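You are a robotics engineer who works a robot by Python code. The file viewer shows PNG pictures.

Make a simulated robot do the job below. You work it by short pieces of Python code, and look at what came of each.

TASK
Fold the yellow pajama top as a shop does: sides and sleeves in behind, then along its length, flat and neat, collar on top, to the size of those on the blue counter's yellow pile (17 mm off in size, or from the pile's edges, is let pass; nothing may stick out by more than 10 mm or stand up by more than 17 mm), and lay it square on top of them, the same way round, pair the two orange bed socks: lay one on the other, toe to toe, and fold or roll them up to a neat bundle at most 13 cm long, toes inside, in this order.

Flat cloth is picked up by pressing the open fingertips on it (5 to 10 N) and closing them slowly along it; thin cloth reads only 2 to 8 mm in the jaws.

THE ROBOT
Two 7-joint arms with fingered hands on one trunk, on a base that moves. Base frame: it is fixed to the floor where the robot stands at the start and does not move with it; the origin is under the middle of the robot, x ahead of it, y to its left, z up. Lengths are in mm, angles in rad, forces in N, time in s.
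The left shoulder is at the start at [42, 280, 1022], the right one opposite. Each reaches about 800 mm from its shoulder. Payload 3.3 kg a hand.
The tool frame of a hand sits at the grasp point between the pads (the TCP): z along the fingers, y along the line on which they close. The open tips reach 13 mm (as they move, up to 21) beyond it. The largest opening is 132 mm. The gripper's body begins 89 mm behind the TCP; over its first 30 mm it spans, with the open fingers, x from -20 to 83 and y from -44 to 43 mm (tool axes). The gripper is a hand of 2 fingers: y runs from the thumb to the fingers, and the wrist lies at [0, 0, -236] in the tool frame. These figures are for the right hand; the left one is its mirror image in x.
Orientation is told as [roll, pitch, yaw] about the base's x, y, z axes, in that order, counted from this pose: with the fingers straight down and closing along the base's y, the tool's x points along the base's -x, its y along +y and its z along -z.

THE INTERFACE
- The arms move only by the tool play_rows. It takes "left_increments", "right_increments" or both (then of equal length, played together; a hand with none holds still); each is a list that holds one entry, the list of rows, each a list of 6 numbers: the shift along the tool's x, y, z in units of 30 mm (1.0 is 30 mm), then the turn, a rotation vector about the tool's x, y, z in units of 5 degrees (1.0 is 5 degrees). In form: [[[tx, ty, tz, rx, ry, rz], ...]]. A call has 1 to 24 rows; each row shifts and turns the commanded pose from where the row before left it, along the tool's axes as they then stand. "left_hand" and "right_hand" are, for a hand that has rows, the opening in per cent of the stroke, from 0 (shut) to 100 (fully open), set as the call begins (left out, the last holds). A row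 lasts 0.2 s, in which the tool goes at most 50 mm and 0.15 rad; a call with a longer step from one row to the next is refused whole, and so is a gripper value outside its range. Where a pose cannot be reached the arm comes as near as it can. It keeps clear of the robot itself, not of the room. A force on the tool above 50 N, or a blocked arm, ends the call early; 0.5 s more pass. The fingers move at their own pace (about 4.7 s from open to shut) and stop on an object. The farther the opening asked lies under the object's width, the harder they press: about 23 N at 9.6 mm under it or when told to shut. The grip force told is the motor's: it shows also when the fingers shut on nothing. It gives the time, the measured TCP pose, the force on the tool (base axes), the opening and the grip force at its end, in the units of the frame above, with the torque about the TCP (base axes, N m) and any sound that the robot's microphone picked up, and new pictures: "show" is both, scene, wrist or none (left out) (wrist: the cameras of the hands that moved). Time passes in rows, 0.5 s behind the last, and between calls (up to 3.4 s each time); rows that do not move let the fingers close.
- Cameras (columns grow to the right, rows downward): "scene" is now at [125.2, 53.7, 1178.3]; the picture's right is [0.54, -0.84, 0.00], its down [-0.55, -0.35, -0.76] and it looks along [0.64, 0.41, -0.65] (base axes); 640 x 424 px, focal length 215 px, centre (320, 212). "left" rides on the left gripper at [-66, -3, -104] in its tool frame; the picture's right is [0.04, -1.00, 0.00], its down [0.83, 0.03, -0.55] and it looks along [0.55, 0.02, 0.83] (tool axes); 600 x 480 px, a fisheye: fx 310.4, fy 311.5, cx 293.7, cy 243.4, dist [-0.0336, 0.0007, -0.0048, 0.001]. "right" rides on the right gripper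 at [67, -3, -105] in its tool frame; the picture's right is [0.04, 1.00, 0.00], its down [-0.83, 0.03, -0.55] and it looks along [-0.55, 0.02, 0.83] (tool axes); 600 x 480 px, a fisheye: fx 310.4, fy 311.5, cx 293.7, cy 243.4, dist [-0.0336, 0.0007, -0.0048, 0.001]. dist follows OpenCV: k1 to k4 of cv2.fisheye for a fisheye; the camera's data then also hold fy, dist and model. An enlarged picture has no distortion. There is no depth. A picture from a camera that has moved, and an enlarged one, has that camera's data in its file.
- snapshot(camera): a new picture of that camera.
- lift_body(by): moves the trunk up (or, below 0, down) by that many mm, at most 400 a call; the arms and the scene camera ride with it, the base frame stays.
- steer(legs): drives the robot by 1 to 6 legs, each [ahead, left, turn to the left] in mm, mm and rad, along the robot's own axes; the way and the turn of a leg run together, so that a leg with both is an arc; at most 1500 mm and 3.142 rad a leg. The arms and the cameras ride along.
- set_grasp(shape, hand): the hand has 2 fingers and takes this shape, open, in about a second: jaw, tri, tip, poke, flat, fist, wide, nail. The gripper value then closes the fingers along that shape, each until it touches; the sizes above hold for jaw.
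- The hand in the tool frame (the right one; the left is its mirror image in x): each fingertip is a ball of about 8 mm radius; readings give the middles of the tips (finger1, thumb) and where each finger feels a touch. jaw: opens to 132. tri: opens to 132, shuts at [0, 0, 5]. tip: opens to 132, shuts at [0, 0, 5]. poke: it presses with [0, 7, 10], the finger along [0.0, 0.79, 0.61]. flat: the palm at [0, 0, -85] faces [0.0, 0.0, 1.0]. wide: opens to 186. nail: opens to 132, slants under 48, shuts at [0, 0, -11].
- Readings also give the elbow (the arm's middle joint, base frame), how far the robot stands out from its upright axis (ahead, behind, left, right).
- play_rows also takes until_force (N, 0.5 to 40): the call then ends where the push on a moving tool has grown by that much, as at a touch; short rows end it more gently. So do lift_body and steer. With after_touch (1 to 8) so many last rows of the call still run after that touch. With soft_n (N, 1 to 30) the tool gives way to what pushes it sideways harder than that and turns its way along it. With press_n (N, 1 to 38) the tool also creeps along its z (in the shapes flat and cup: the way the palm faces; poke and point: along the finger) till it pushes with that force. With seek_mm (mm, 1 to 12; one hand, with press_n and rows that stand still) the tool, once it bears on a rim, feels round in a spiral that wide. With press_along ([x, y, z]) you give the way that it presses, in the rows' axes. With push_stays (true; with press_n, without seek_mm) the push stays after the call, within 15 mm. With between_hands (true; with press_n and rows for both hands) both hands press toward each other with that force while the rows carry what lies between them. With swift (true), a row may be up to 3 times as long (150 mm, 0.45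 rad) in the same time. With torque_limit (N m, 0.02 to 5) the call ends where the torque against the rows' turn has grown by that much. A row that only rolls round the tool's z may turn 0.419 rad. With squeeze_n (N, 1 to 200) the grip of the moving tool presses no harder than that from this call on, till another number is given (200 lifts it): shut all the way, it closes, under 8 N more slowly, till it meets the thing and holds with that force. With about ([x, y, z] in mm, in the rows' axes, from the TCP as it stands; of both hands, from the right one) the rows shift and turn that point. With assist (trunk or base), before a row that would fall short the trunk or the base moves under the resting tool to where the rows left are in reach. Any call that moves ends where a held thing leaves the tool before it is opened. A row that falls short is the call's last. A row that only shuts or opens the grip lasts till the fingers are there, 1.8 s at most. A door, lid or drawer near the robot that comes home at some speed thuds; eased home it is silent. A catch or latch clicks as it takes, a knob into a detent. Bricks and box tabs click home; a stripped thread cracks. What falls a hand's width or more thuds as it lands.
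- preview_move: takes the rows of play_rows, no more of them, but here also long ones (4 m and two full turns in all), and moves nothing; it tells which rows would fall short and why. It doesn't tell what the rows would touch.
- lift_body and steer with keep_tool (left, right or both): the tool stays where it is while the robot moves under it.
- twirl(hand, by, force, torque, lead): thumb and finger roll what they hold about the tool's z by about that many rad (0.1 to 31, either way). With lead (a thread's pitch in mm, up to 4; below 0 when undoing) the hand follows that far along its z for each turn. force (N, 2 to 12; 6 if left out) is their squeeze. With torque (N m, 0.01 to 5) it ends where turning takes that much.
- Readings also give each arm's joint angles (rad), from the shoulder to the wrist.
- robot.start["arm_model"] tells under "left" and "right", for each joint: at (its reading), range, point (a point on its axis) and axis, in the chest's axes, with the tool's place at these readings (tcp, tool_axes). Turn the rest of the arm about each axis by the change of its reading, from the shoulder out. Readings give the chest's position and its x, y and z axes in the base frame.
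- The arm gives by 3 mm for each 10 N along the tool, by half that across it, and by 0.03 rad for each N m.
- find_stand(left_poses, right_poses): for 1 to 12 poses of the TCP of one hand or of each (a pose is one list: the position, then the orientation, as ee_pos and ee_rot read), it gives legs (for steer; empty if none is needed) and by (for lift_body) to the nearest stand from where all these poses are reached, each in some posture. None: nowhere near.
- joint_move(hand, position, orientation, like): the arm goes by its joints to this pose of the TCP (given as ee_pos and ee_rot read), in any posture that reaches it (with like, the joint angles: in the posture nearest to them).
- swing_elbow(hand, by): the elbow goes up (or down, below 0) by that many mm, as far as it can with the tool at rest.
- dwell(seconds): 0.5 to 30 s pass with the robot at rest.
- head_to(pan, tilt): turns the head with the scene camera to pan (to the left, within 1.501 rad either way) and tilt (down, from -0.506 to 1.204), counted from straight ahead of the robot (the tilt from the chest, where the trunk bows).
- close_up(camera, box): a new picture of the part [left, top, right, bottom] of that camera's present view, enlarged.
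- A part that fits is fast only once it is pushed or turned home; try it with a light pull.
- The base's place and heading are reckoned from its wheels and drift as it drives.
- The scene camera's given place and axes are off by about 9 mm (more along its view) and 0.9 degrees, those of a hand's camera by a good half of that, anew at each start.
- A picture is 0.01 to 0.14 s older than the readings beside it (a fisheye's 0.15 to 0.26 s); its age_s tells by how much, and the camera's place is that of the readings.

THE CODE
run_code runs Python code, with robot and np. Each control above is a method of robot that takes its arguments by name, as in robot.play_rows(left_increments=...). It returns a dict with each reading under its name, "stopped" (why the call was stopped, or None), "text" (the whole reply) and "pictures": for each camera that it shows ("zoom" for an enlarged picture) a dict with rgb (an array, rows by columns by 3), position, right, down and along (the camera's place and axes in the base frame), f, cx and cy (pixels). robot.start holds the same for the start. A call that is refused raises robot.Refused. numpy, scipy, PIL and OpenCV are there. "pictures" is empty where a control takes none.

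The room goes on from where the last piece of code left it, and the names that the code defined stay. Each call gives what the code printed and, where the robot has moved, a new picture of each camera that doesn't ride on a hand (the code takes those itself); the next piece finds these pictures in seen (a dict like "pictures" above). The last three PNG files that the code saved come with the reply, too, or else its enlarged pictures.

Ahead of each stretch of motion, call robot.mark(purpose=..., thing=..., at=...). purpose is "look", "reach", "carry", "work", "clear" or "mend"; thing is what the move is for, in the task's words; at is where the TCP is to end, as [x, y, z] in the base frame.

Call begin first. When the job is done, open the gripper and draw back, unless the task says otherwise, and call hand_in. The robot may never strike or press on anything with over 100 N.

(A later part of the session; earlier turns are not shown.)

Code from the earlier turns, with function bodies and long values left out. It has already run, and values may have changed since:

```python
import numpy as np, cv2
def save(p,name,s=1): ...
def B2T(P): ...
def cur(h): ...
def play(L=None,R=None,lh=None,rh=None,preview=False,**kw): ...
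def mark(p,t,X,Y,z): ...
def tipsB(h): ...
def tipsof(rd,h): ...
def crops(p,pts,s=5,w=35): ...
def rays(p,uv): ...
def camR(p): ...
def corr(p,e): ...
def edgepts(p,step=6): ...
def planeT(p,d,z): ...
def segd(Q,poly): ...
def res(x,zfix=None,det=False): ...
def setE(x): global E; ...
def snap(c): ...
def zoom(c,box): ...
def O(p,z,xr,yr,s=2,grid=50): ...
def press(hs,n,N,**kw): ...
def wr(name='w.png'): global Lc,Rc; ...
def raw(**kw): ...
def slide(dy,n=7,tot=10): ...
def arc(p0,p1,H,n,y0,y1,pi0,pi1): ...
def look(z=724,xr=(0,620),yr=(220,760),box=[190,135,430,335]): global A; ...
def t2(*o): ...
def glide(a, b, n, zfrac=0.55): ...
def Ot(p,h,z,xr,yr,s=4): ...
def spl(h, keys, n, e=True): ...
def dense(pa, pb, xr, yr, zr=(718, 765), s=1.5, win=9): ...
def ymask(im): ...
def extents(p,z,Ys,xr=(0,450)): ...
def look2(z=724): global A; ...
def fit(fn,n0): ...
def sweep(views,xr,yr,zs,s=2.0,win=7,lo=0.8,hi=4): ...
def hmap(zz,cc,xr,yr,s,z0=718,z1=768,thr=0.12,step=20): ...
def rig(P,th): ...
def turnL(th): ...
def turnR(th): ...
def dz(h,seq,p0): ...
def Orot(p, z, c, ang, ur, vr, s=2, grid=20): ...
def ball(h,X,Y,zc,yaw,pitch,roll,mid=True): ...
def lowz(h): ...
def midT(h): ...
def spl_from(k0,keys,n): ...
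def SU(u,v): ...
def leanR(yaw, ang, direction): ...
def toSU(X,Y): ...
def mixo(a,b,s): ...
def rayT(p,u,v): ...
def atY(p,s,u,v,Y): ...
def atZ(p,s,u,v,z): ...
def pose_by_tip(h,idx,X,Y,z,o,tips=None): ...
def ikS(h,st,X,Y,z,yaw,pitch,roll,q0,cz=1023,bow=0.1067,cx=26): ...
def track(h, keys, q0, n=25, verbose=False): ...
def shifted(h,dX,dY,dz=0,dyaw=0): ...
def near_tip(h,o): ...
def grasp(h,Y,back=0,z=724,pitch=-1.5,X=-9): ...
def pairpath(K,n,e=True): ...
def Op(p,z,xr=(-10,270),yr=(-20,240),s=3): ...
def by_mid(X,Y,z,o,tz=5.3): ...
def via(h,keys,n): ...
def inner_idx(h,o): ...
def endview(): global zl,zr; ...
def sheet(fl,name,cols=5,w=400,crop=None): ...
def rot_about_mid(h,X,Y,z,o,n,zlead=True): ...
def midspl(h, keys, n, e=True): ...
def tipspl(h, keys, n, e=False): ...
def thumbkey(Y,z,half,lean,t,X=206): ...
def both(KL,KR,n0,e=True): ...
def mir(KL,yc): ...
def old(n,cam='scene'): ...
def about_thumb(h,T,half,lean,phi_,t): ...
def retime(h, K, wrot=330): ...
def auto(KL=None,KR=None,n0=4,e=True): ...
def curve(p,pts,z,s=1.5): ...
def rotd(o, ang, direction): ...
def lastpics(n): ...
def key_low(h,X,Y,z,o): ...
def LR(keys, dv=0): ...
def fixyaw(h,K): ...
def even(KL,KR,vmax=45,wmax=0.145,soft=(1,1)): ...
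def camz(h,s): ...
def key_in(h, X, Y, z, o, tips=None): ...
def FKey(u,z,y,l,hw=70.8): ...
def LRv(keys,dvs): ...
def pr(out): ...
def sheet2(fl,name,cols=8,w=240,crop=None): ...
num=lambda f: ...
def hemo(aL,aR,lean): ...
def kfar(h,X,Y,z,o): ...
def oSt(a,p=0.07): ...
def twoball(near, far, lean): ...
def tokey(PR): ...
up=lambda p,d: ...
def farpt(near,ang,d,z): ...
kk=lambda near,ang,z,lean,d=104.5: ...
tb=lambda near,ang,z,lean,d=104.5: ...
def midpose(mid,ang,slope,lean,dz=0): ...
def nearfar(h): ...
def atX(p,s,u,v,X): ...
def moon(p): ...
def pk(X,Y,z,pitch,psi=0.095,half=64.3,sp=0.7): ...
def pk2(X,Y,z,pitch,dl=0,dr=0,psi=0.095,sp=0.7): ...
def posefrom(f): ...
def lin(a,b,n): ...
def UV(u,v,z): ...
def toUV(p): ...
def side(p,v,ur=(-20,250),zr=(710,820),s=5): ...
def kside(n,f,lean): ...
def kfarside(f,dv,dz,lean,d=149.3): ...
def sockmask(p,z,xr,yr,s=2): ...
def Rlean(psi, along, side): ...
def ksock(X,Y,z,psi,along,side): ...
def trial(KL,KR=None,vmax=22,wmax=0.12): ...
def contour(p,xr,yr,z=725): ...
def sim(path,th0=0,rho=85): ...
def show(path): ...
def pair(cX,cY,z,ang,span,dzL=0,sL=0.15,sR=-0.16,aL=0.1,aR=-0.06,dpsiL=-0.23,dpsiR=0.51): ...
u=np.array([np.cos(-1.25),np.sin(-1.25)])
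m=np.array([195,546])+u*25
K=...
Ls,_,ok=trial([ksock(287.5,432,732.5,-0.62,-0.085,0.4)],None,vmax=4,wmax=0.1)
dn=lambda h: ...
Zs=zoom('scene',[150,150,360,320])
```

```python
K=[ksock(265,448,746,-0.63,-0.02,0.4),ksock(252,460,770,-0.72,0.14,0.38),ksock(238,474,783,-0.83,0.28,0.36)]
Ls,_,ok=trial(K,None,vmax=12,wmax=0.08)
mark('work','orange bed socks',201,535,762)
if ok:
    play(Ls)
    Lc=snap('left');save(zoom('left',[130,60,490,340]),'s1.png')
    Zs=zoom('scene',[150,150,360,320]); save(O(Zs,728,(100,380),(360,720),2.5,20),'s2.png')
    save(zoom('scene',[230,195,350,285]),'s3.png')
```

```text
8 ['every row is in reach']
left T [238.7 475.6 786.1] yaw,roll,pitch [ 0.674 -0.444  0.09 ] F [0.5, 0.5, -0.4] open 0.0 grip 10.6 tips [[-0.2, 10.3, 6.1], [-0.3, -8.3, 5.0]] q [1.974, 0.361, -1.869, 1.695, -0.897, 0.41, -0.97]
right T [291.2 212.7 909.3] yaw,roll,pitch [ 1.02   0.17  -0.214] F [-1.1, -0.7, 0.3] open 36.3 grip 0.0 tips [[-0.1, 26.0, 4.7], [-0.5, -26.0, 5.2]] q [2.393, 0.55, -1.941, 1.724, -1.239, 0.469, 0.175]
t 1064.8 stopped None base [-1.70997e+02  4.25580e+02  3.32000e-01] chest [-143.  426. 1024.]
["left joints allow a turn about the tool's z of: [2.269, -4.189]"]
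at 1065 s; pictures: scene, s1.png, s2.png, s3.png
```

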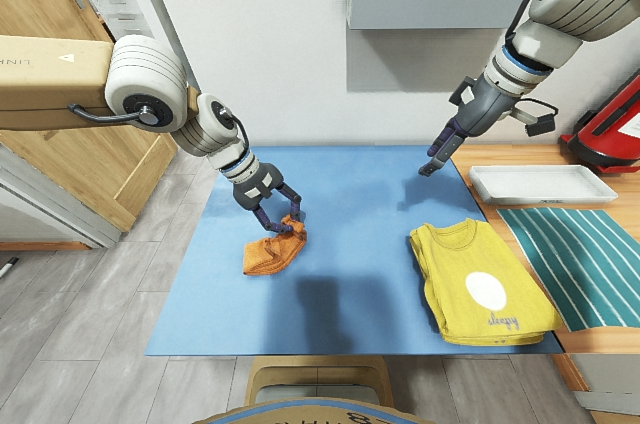

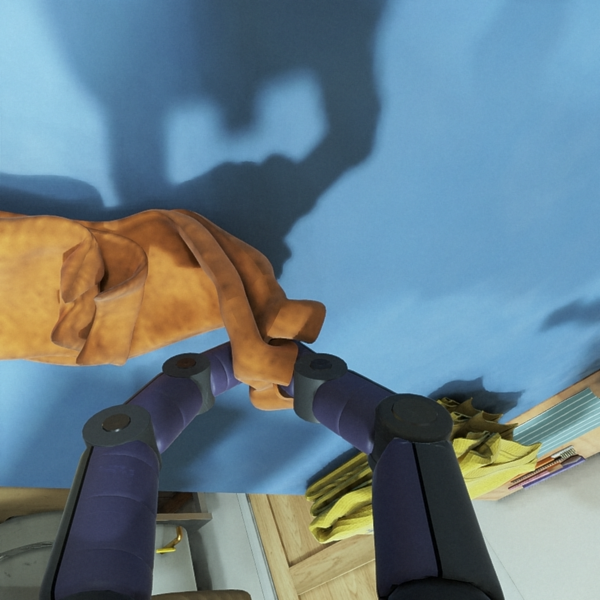

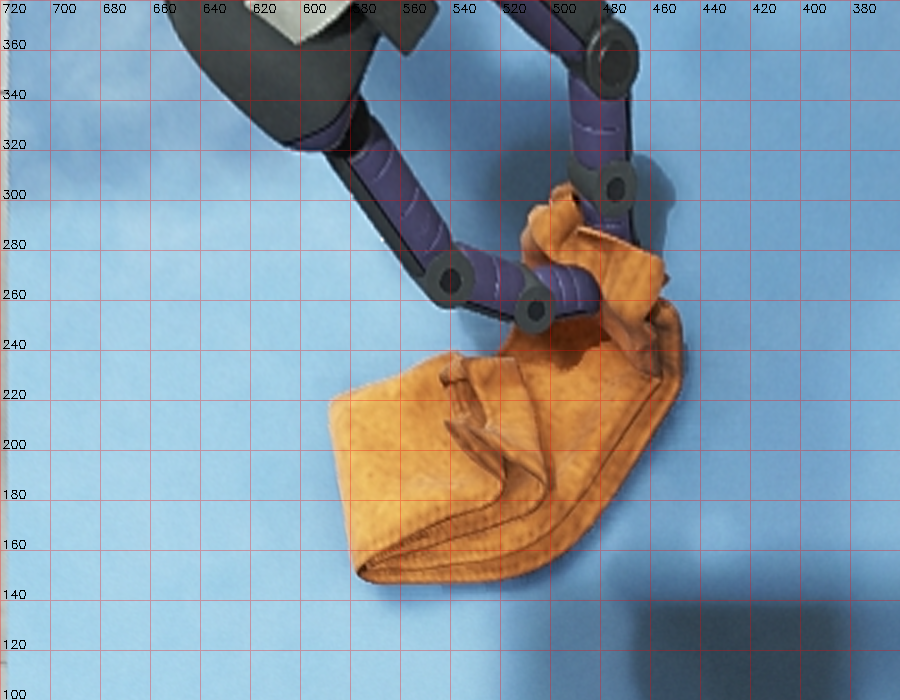

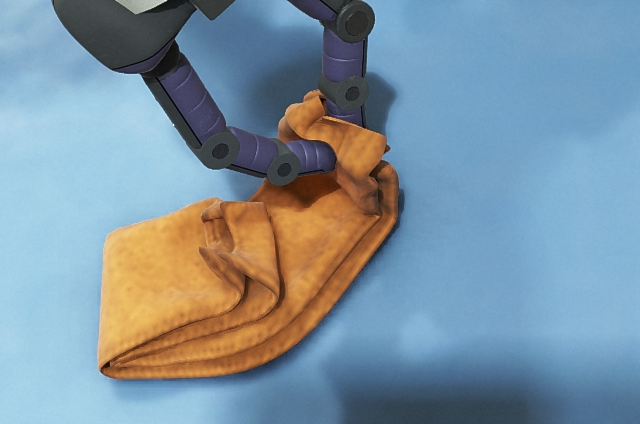

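```python
K=[ksock(220,498,790,-1.0,0.42,0.34),ksock(205,526,781,-1.15,0.55,0.32)]
Ls,_,ok=trial(K,None,vmax=11,wmax=0.08)
if ok:
    play(Ls)
    Lc=snap('left');save(zoom('left',[130,60,490,340]),'s1.png')
    Zs=zoom('scene',[150,150,360,320]); save(O(Zs,728,(100,380),(360,720),2.5,20),'s2.png')
    save(zoom('scene',[215,200,335,290]),'s3.png')
```

```text
8 ['every row is in reach']
left T [204.4 529.5 785.3] yaw,roll,pitch [ 0.292 -0.619  0.113] F [0.4, 0.3, -0.1] open 0.0 grip 10.5 tips [[-0.2, 10.3, 6.1], [-0.3, -8.3, 5.0]] q [1.941, 0.709, -1.904, 1.962, -0.754, 0.38, -1.417]
right T [291.2 213.2 909.4] yaw,roll,pitch [ 1.02   0.17  -0.214] F [-0.9, -0.7, 0.0] open 36.3 grip 0.1 tips [[-0.1, 26.0, 4.7], [-0.5, -26.0, 5.2]] q [2.391, 0.55, -1.941, 1.724, -1.239, 0.469, 0.173]
t 1067.2 stopped None base [-1.70997e+02  4.25580e+02  3.32000e-01] chest [-143.  427. 1024.]
["left joints allow a turn about the tool's z of: [1.745, -4.538]"]
at 1067 s; pictures: scene, s1.png, s2.png, s3.png
```

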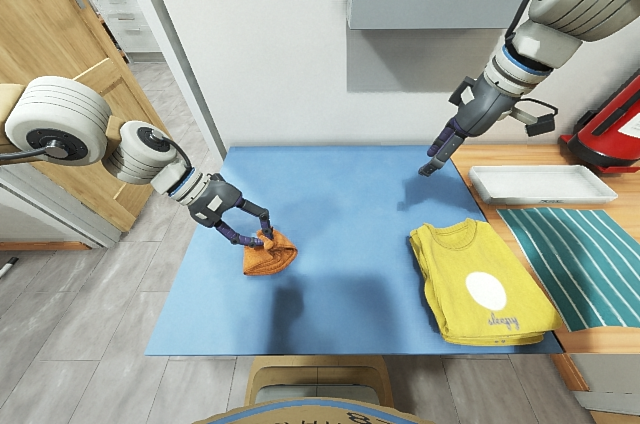

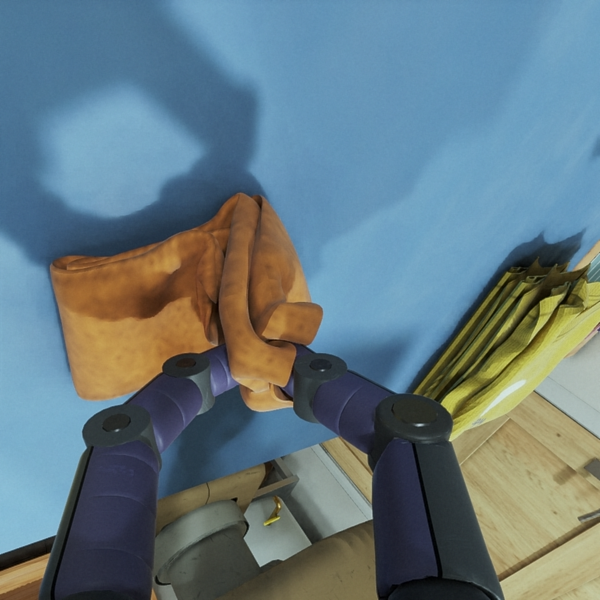

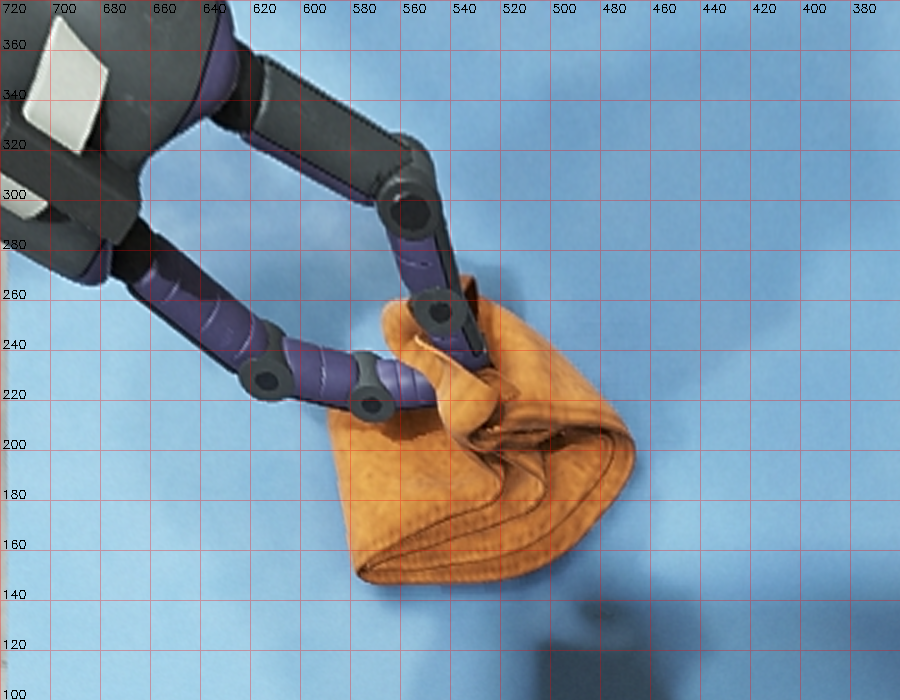

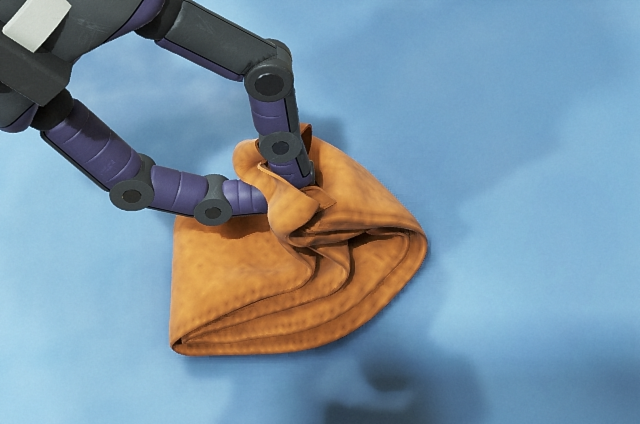

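```python
K=[ksock(197,540,773,-1.18,0.6,0.32),ksock(191,551,762,-1.2,0.62,0.32)]
Ls,_,ok=trial(K,None,vmax=8,wmax=0.08)
if ok:
    play(Ls)
    print([B2T(t).round(1) for t in tipsB('left')])
    Lc=snap('left');save(zoom('left',[130,60,490,340]),'s1.png')
    Zs=zoom('scene',[150,150,360,320]); save(O(Zs,735,(100,300),(440,660),4,20),'s2.png')
    save(zoom('scene',[215,210,315,285]),'s3.png')
```

```text
6 ['every row is in reach']
left T [192.6 554.  766. ] yaw,roll,pitch [ 0.225 -0.675  0.113] F [0.3, 0.3, 0.0] open 0.0 grip 9.9 tips [[-0.2, 10.3, 6.1], [-0.3, -8.3, 5.0]] q [1.883, 0.834, -1.941, 2.016, -0.702, 0.358, -1.585]
right T [291.1 213.3 909.4] yaw,roll,pitch [ 1.02   0.17  -0.214] F [-0.9, -0.5, 0.6] open 36.3 grip 0.1 tips [[-0.1, 26.0, 4.7], [-0.5, -26.0, 5.2]] q [2.391, 0.55, -1.941, 1.724, -1.239, 0.471, 0.173]
t 1068.7 stopped None base [-1.70997e+02  4.25580e+02  3.32000e-01] chest [-144.  427. 1024.]
["left joints allow a turn about the tool's z of: [1.396, -4.712]"]
[array([189.3, 558. , 755.2]), array([194.9, 544.6, 766.9])]
at 1069 s; pictures: scene, s1.png, s2.png, s3.png
```

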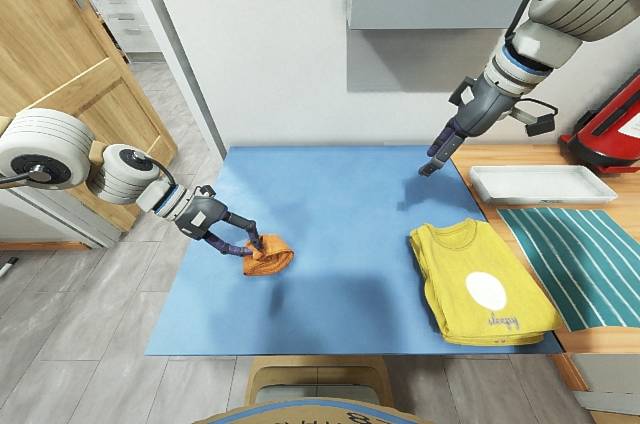

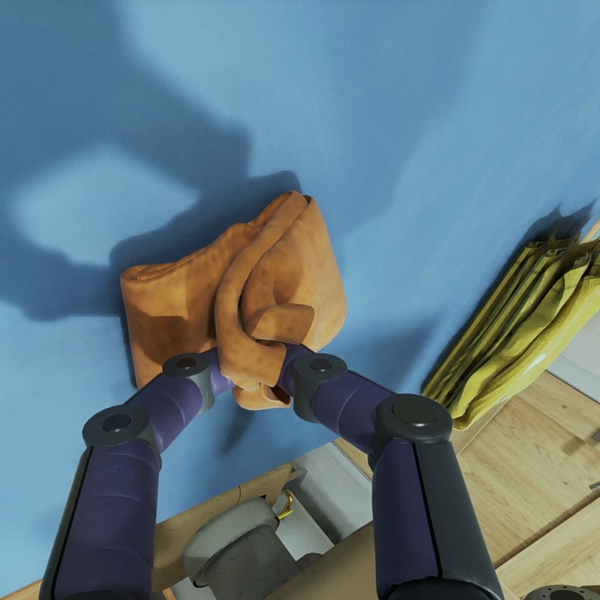

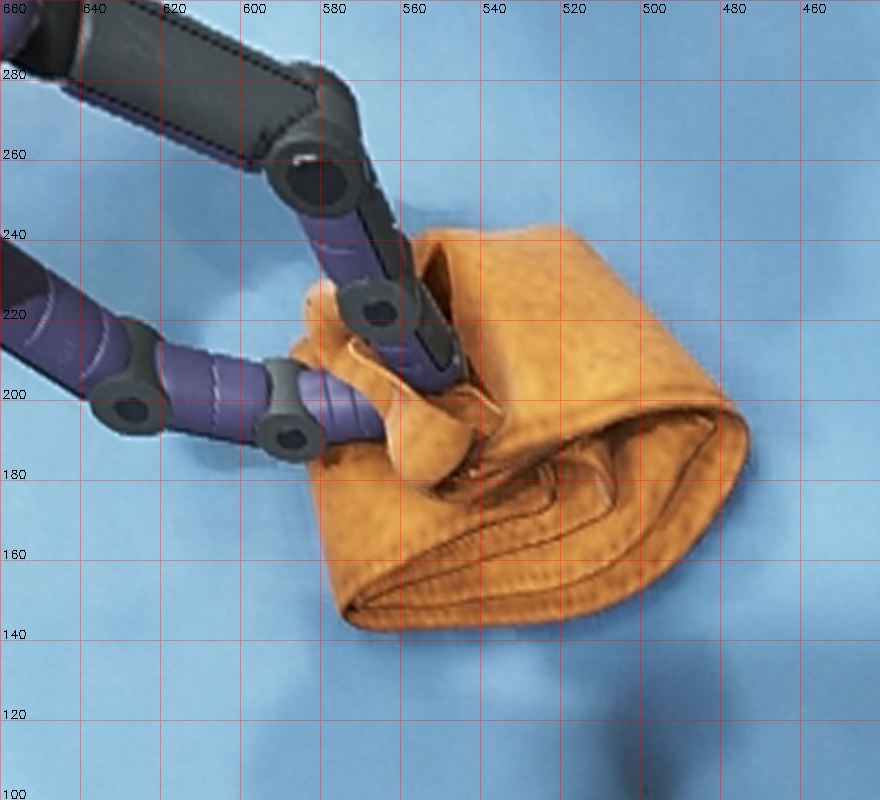

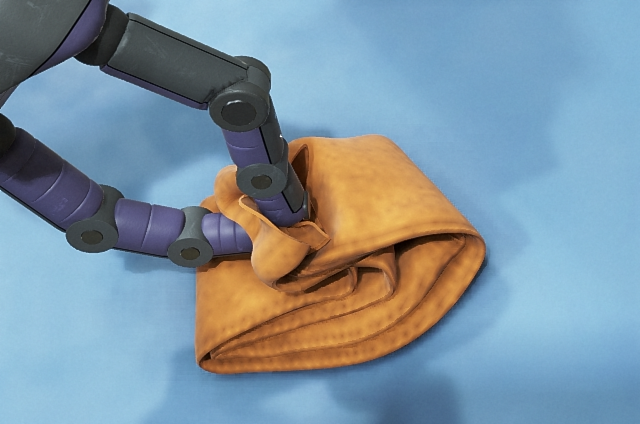

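```python
K=[ksock(188,561,763,-1.2,0.3,0.3),ksock(184.6,570,764.5,-1.2,-0.08,0.28)]
Ls,_,ok=trial(K,None,vmax=8,wmax=0.1)
if ok:
    play(Ls,lh=28)
    print([B2T(t).round(1) for t in tipsB('left')])
    Lc=snap('left');save(zoom('left',[130,60,490,340]),'s1.png')
    Zs=zoom('scene',[150,150,360,320]); save(O(Zs,735,(100,300),(440,660),4,20),'s2.png')
    save(zoom('scene',[215,210,315,285]),'s3.png')
```

```text
9 ['every row is in reach']
left T [185.2 569.4 769.2] yaw,roll,pitch [ 0.38  -0.035  0.292] F [1.0, 0.4, -0.1] open 39.3 grip 0.0 tips [[0.2, 26.7, 5.4], [0.7, -28.2, 3.9]] q [2.077, 0.236, -2.021, 1.67, -1.192, 0.644, -1.339]
right T [291.2 212.6 909.3] yaw,roll,pitch [ 1.02   0.17  -0.214] F [-1.0, -0.8, 0.4] open 36.3 grip 0.0 tips [[-0.1, 26.0, 4.7], [-0.5, -26.0, 5.2]] q [2.391, 0.55, -1.941, 1.724, -1.239, 0.469, 0.175]
t 1071.6 stopped None base [-1.70997e+02  4.25580e+02  3.32000e-01] chest [-143.  426. 1024.]
["left joints allow a turn about the tool's z of: [1.92, -4.363]"]
[array([173.7, 593.9, 766.1]), array([193.7, 542.8, 763.5])]
at 1072 s; pictures: scene, s1.png, s2.png, s3.png
```

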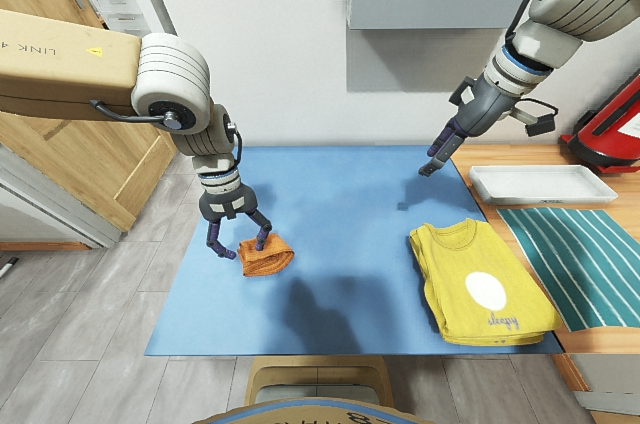

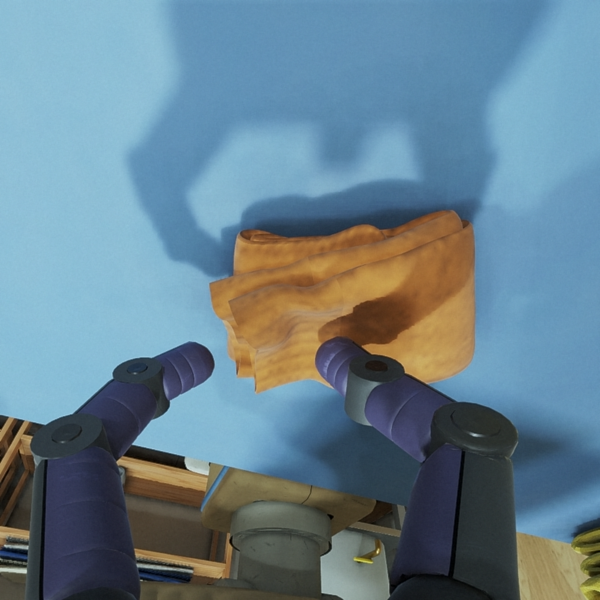

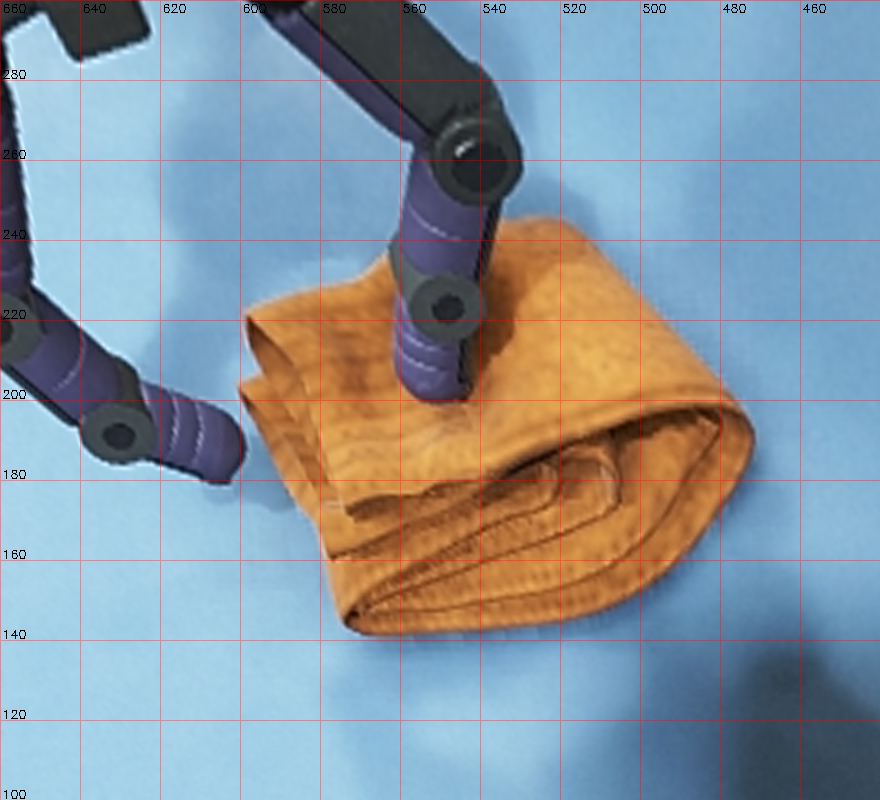

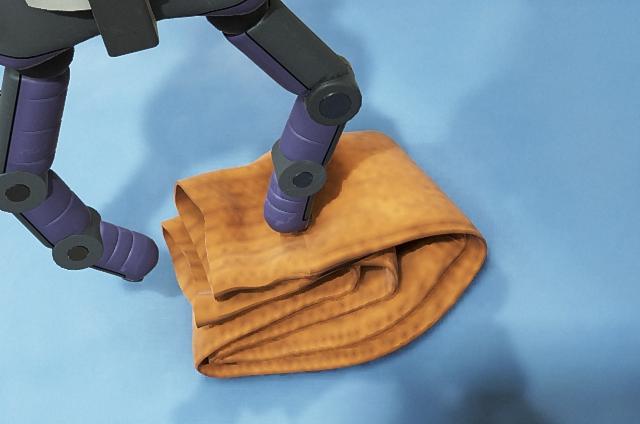

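```python
zs=zoom('scene',[215,210,315,285]); zl=zoom('left',[130,60,490,340])
pts={}
for n_,a,b in [('Bfar',(163,222),(210,283)),('Afar',(176,182),(229,301)),('Anear',(215,298),(256,391)),('Bnear',(197,327),(237,375)),('f2near',(484,238),(470,362)),('f2far',(378,133),(472,224))]:
    X,e=t2((zs,1,*a),(zl,1,*b));pts[n_]=X;print(n_,X,e)
pts['f1near']=atZ(zs,1,196,368,725);pts['f1far']=atZ(zl,1,238,233,728);pts['heel']=atZ(zs,1,385,353,722);pts['f2out']=atZ(zs,1,487,252,733);pts['o2']=atZ(zs,1,260,377,722);pts['f2farlow']=atZ(zl,1,455,210,727)
print(pts)
Pp=np.float32([p[:2] for p in pts.values()])
print(cv2.minAreaRect(Pp), max(np.linalg.norm(a-b) for a in Pp for b in Pp))
for a in np.arange(-1.7,-0.7,0.1):
    v=Pp@np.array([np.cos(a),np.sin(a)]);w=Pp@np.array([-np.sin(a),np.cos(a)]);print(round(a,1),np.ptp(v).round(),np.ptp(w).round())
```

```text
Bfar [197.5 594.8 746.8] [0. 0.]
Afar [205.5 587.2 763.1] [0.5 0.5]
Anear [160.3 563.7 759.4] [0.1 0.1]
Bnear [154.3 571.9 748.2] [0.3 0.3]
f2near [194.1 472.8 737. ] [0.7 0.7]
f2far [244.5 519.1 735.8] [0.9 0.9]
{'Bfar': array([197.5, 594.8, 746.8]), 'Afar': array([205.5, 587.2, 763.1]), 'Anear': array([160.3, 563.7, 759.4]), 'Bnear': array([154.3, 571.9, 748.2]), 'f2near': array([194.1, 472.8, 737. ]), 'f2far': array([244.5, 519.1, 735.8]), 'f1near': array([148.1, 577.9, 725. ]), 'f1far': array([209.2, 589.8, 728. ]), 'heel': array([154.6, 508.6, 722. ]), 'f2out': array([190.6, 471.4, 733. ]), 'o2': array([145.6, 554.3, 722. ]), 'f2farlow': array([244.3, 521.8, 727. ])}
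((189.34864807128906, 534.76953125), (85.76224517822266, 114.49136352539062), 27.30172348022461) 123.59276
-1.7 123.0 103.0
-1.6 124.0 100.0
-1.5 123.0 96.0
-1.4 120.0 92.0
-1.3 117.0 90.0
-1.2 115.0 88.0
-1.1 115.0 86.0
-1.0 113.0 90.0
-0.9 111.0 93.0
-0.8 109.0 96.0
at 1072 s; pictures: 2094_zoom.png, 2095_zoom.png
```

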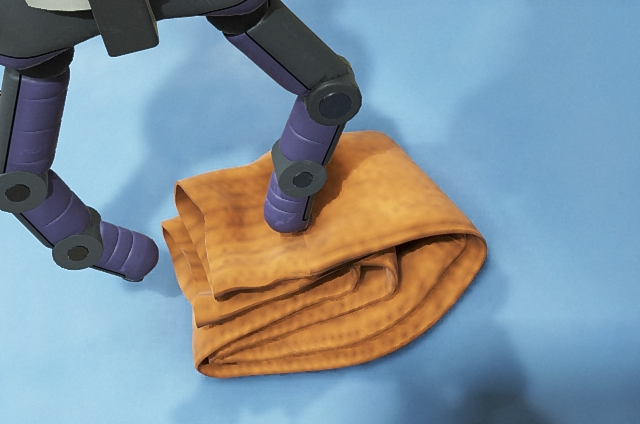

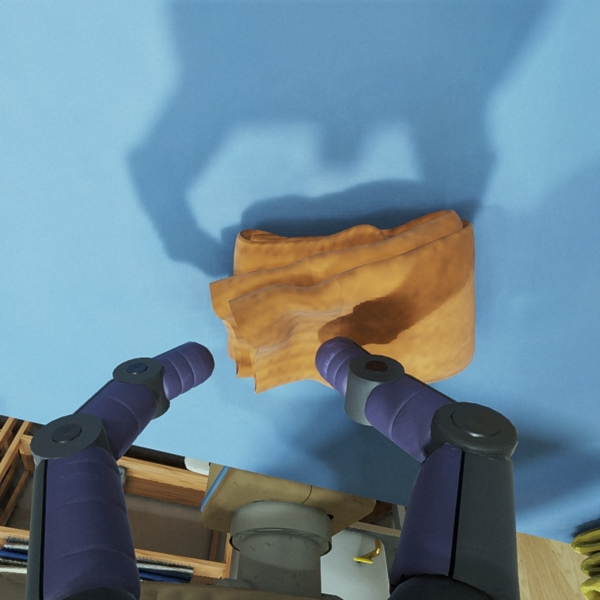

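```python
K=[ksock(185,573,795,-1.2,-0.04,0.27),ksock(190,605,850,-1.15,0.08,0.22),ksock(205,650,890,-1.1,0.18,0.18)]
Ls,_,ok=trial(K,None,vmax=14,wmax=0.08)
if ok:
    mark('clear','orange bed socks',205,650,895)
    play(Ls,[cur('right')]*len(Ls),lh=90,rh=90)
    Lc=snap('left');save(Lc,'s1.png',1.5)
    Zs=zoom('scene',[150,150,360,320]); save(O(Zs,735,(100,300),(440,660),4,20),'s2.png')
    zs=zoom('scene',[215,210,315,285]);save(zs,'s3.png')
```

```text
13 ['every row is in reach']
left T [205.7 652.1 894.9] yaw,roll,pitch [ 0.439 -0.238  0.086] F [0.6, 0.4, -0.3] open 118.8 grip 0.0 tips [[0.5, 67.2, 4.9], [0.2, -67.6, 4.6]] q [2.463, 0.663, -2.042, 1.869, -1.211, 0.752, -1.438]
right T [291.2 213.2 909.4] yaw,roll,pitch [ 1.02   0.17  -0.214] F [-0.6, -0.6, 0.5] open 119.1 grip 0.1 tips [[-0.2, 68.1, 6.0], [0.5, -67.8, 5.2]] q [2.393, 0.548, -1.941, 1.723, -1.239, 0.471, 0.173]
t 1075.2 stopped None base [-1.70997e+02  4.25580e+02  3.32000e-01] chest [-143.  427. 1024.]
["left joints allow a turn about the tool's z of: [1.745, -4.363]", "right joints allow a turn about the tool's z of: [2.793, -3.316]"]
at 1075 s; pictures: scene, s1.png, s2.png, s3.png
```

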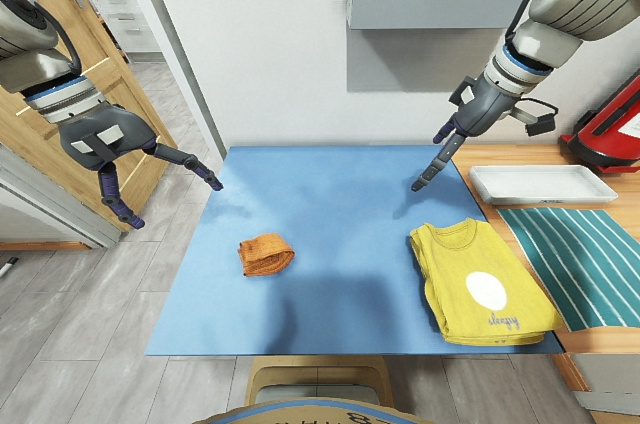

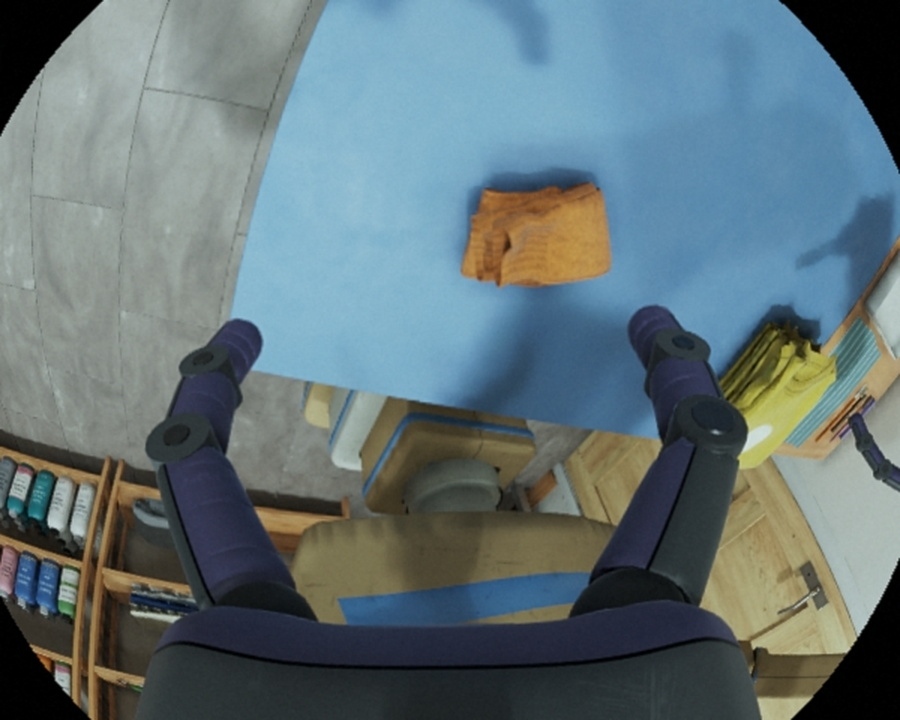

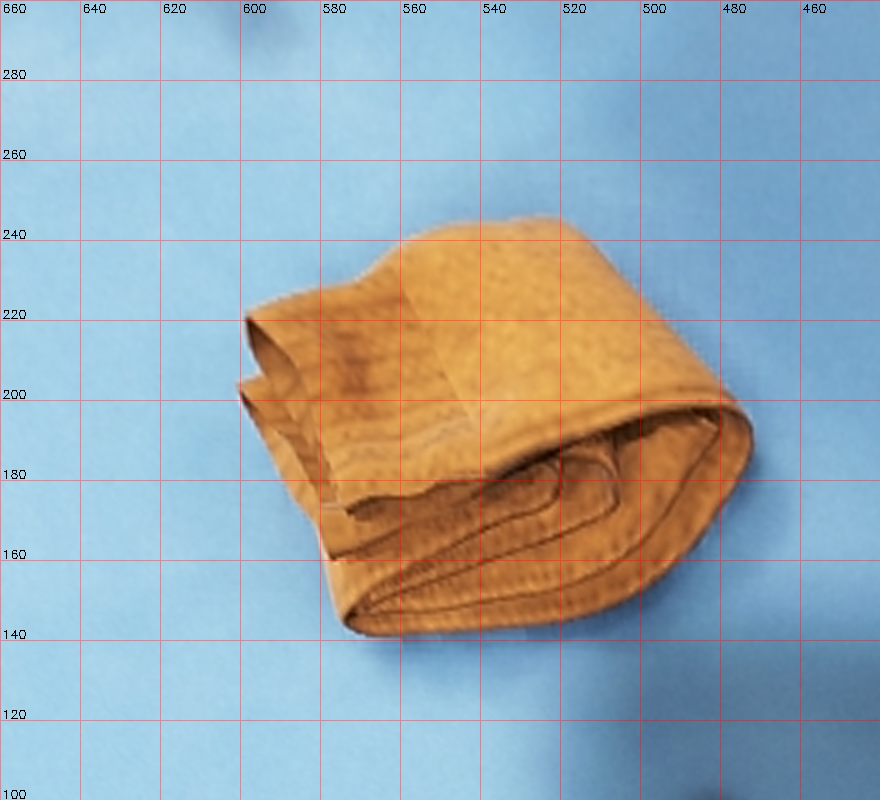

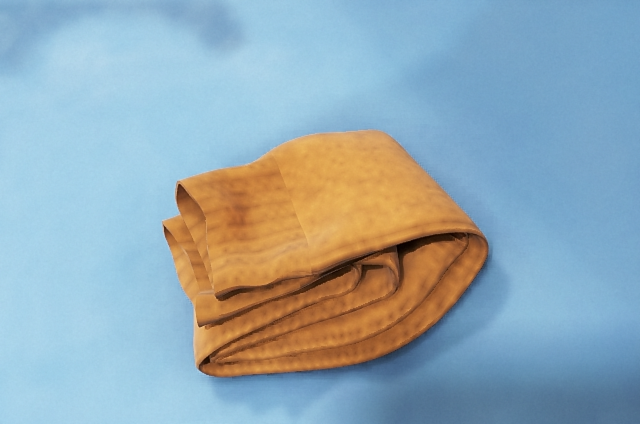

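```python
zl=zoom('left',[290,90,430,220]);save(zl,'s1.png')
zp=zoom('scene',[390,200,590,360]);save(zp,'s2.png',1.5)
zq=zoom('left',[460,190,590,330])
a=robot.start['pictures']['scene']['rgb'];b=snap('scene')['rgb']
save(np.vstack([a,b]),'s3.png',1.4)
for z in (725,735):
    c=contour(zl,(100,300),(440,660),z);r=cv2.minAreaRect(np.float32(c));print(z,r,max(np.linalg.norm(p-q) for p in c for q in c))
```

```text
725 ((191.96792602539062, 529.8316650390625), (83.08255767822266, 119.18446350097656), 28.1416015625) 126.15070352558483
735 ((195.2655487060547, 536.081787109375), (79.67088317871094, 114.78844451904297), 27.89727020263672) 121.55759951562058
at 1075 s; pictures: s1.png, s2.png, s3.png
```

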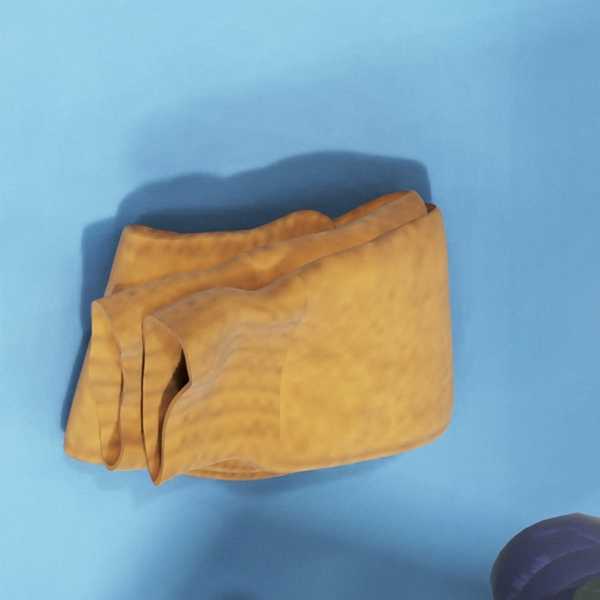

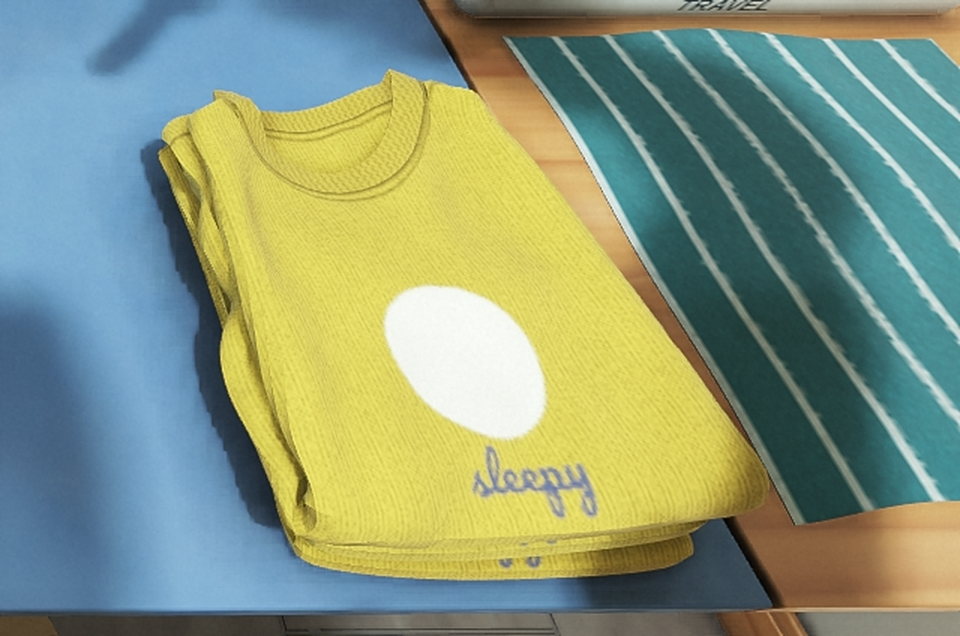

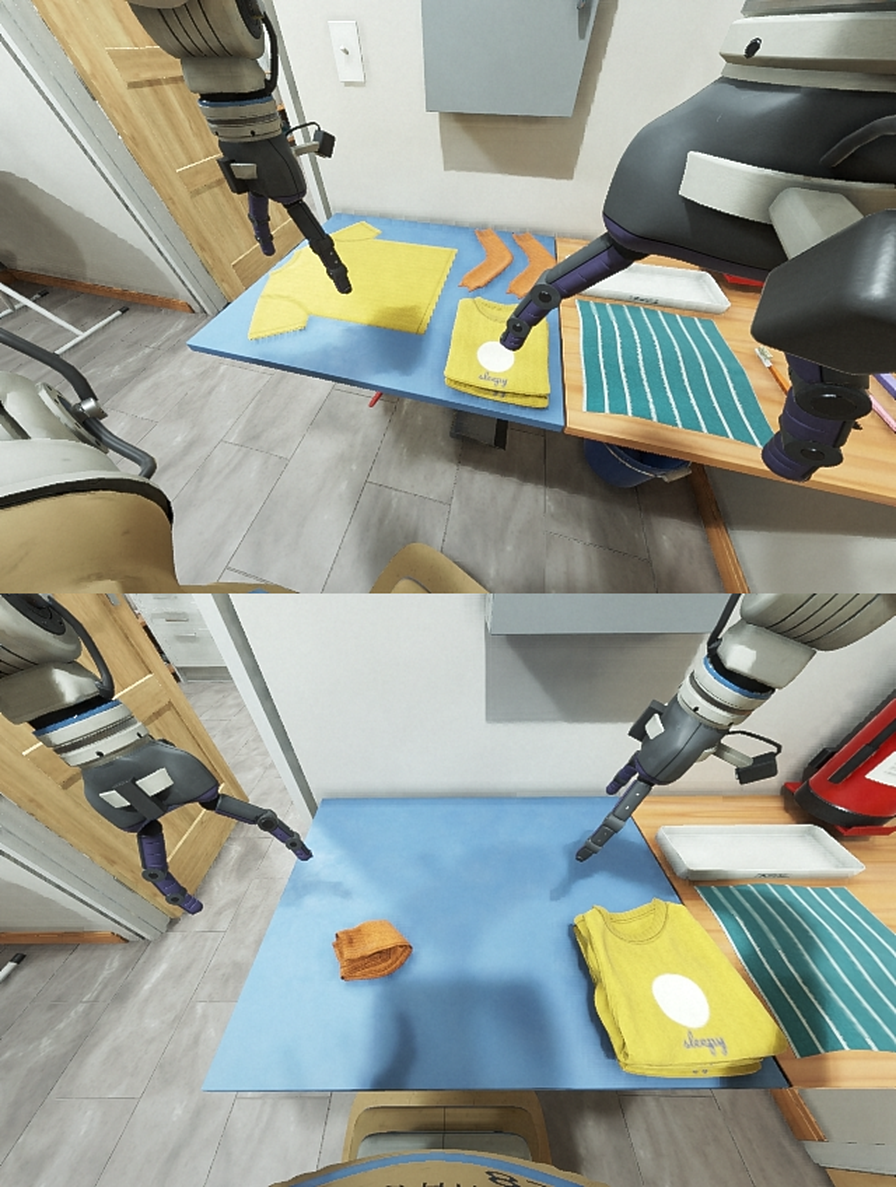

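Request:
hand_in()

```text
Handed in.
```

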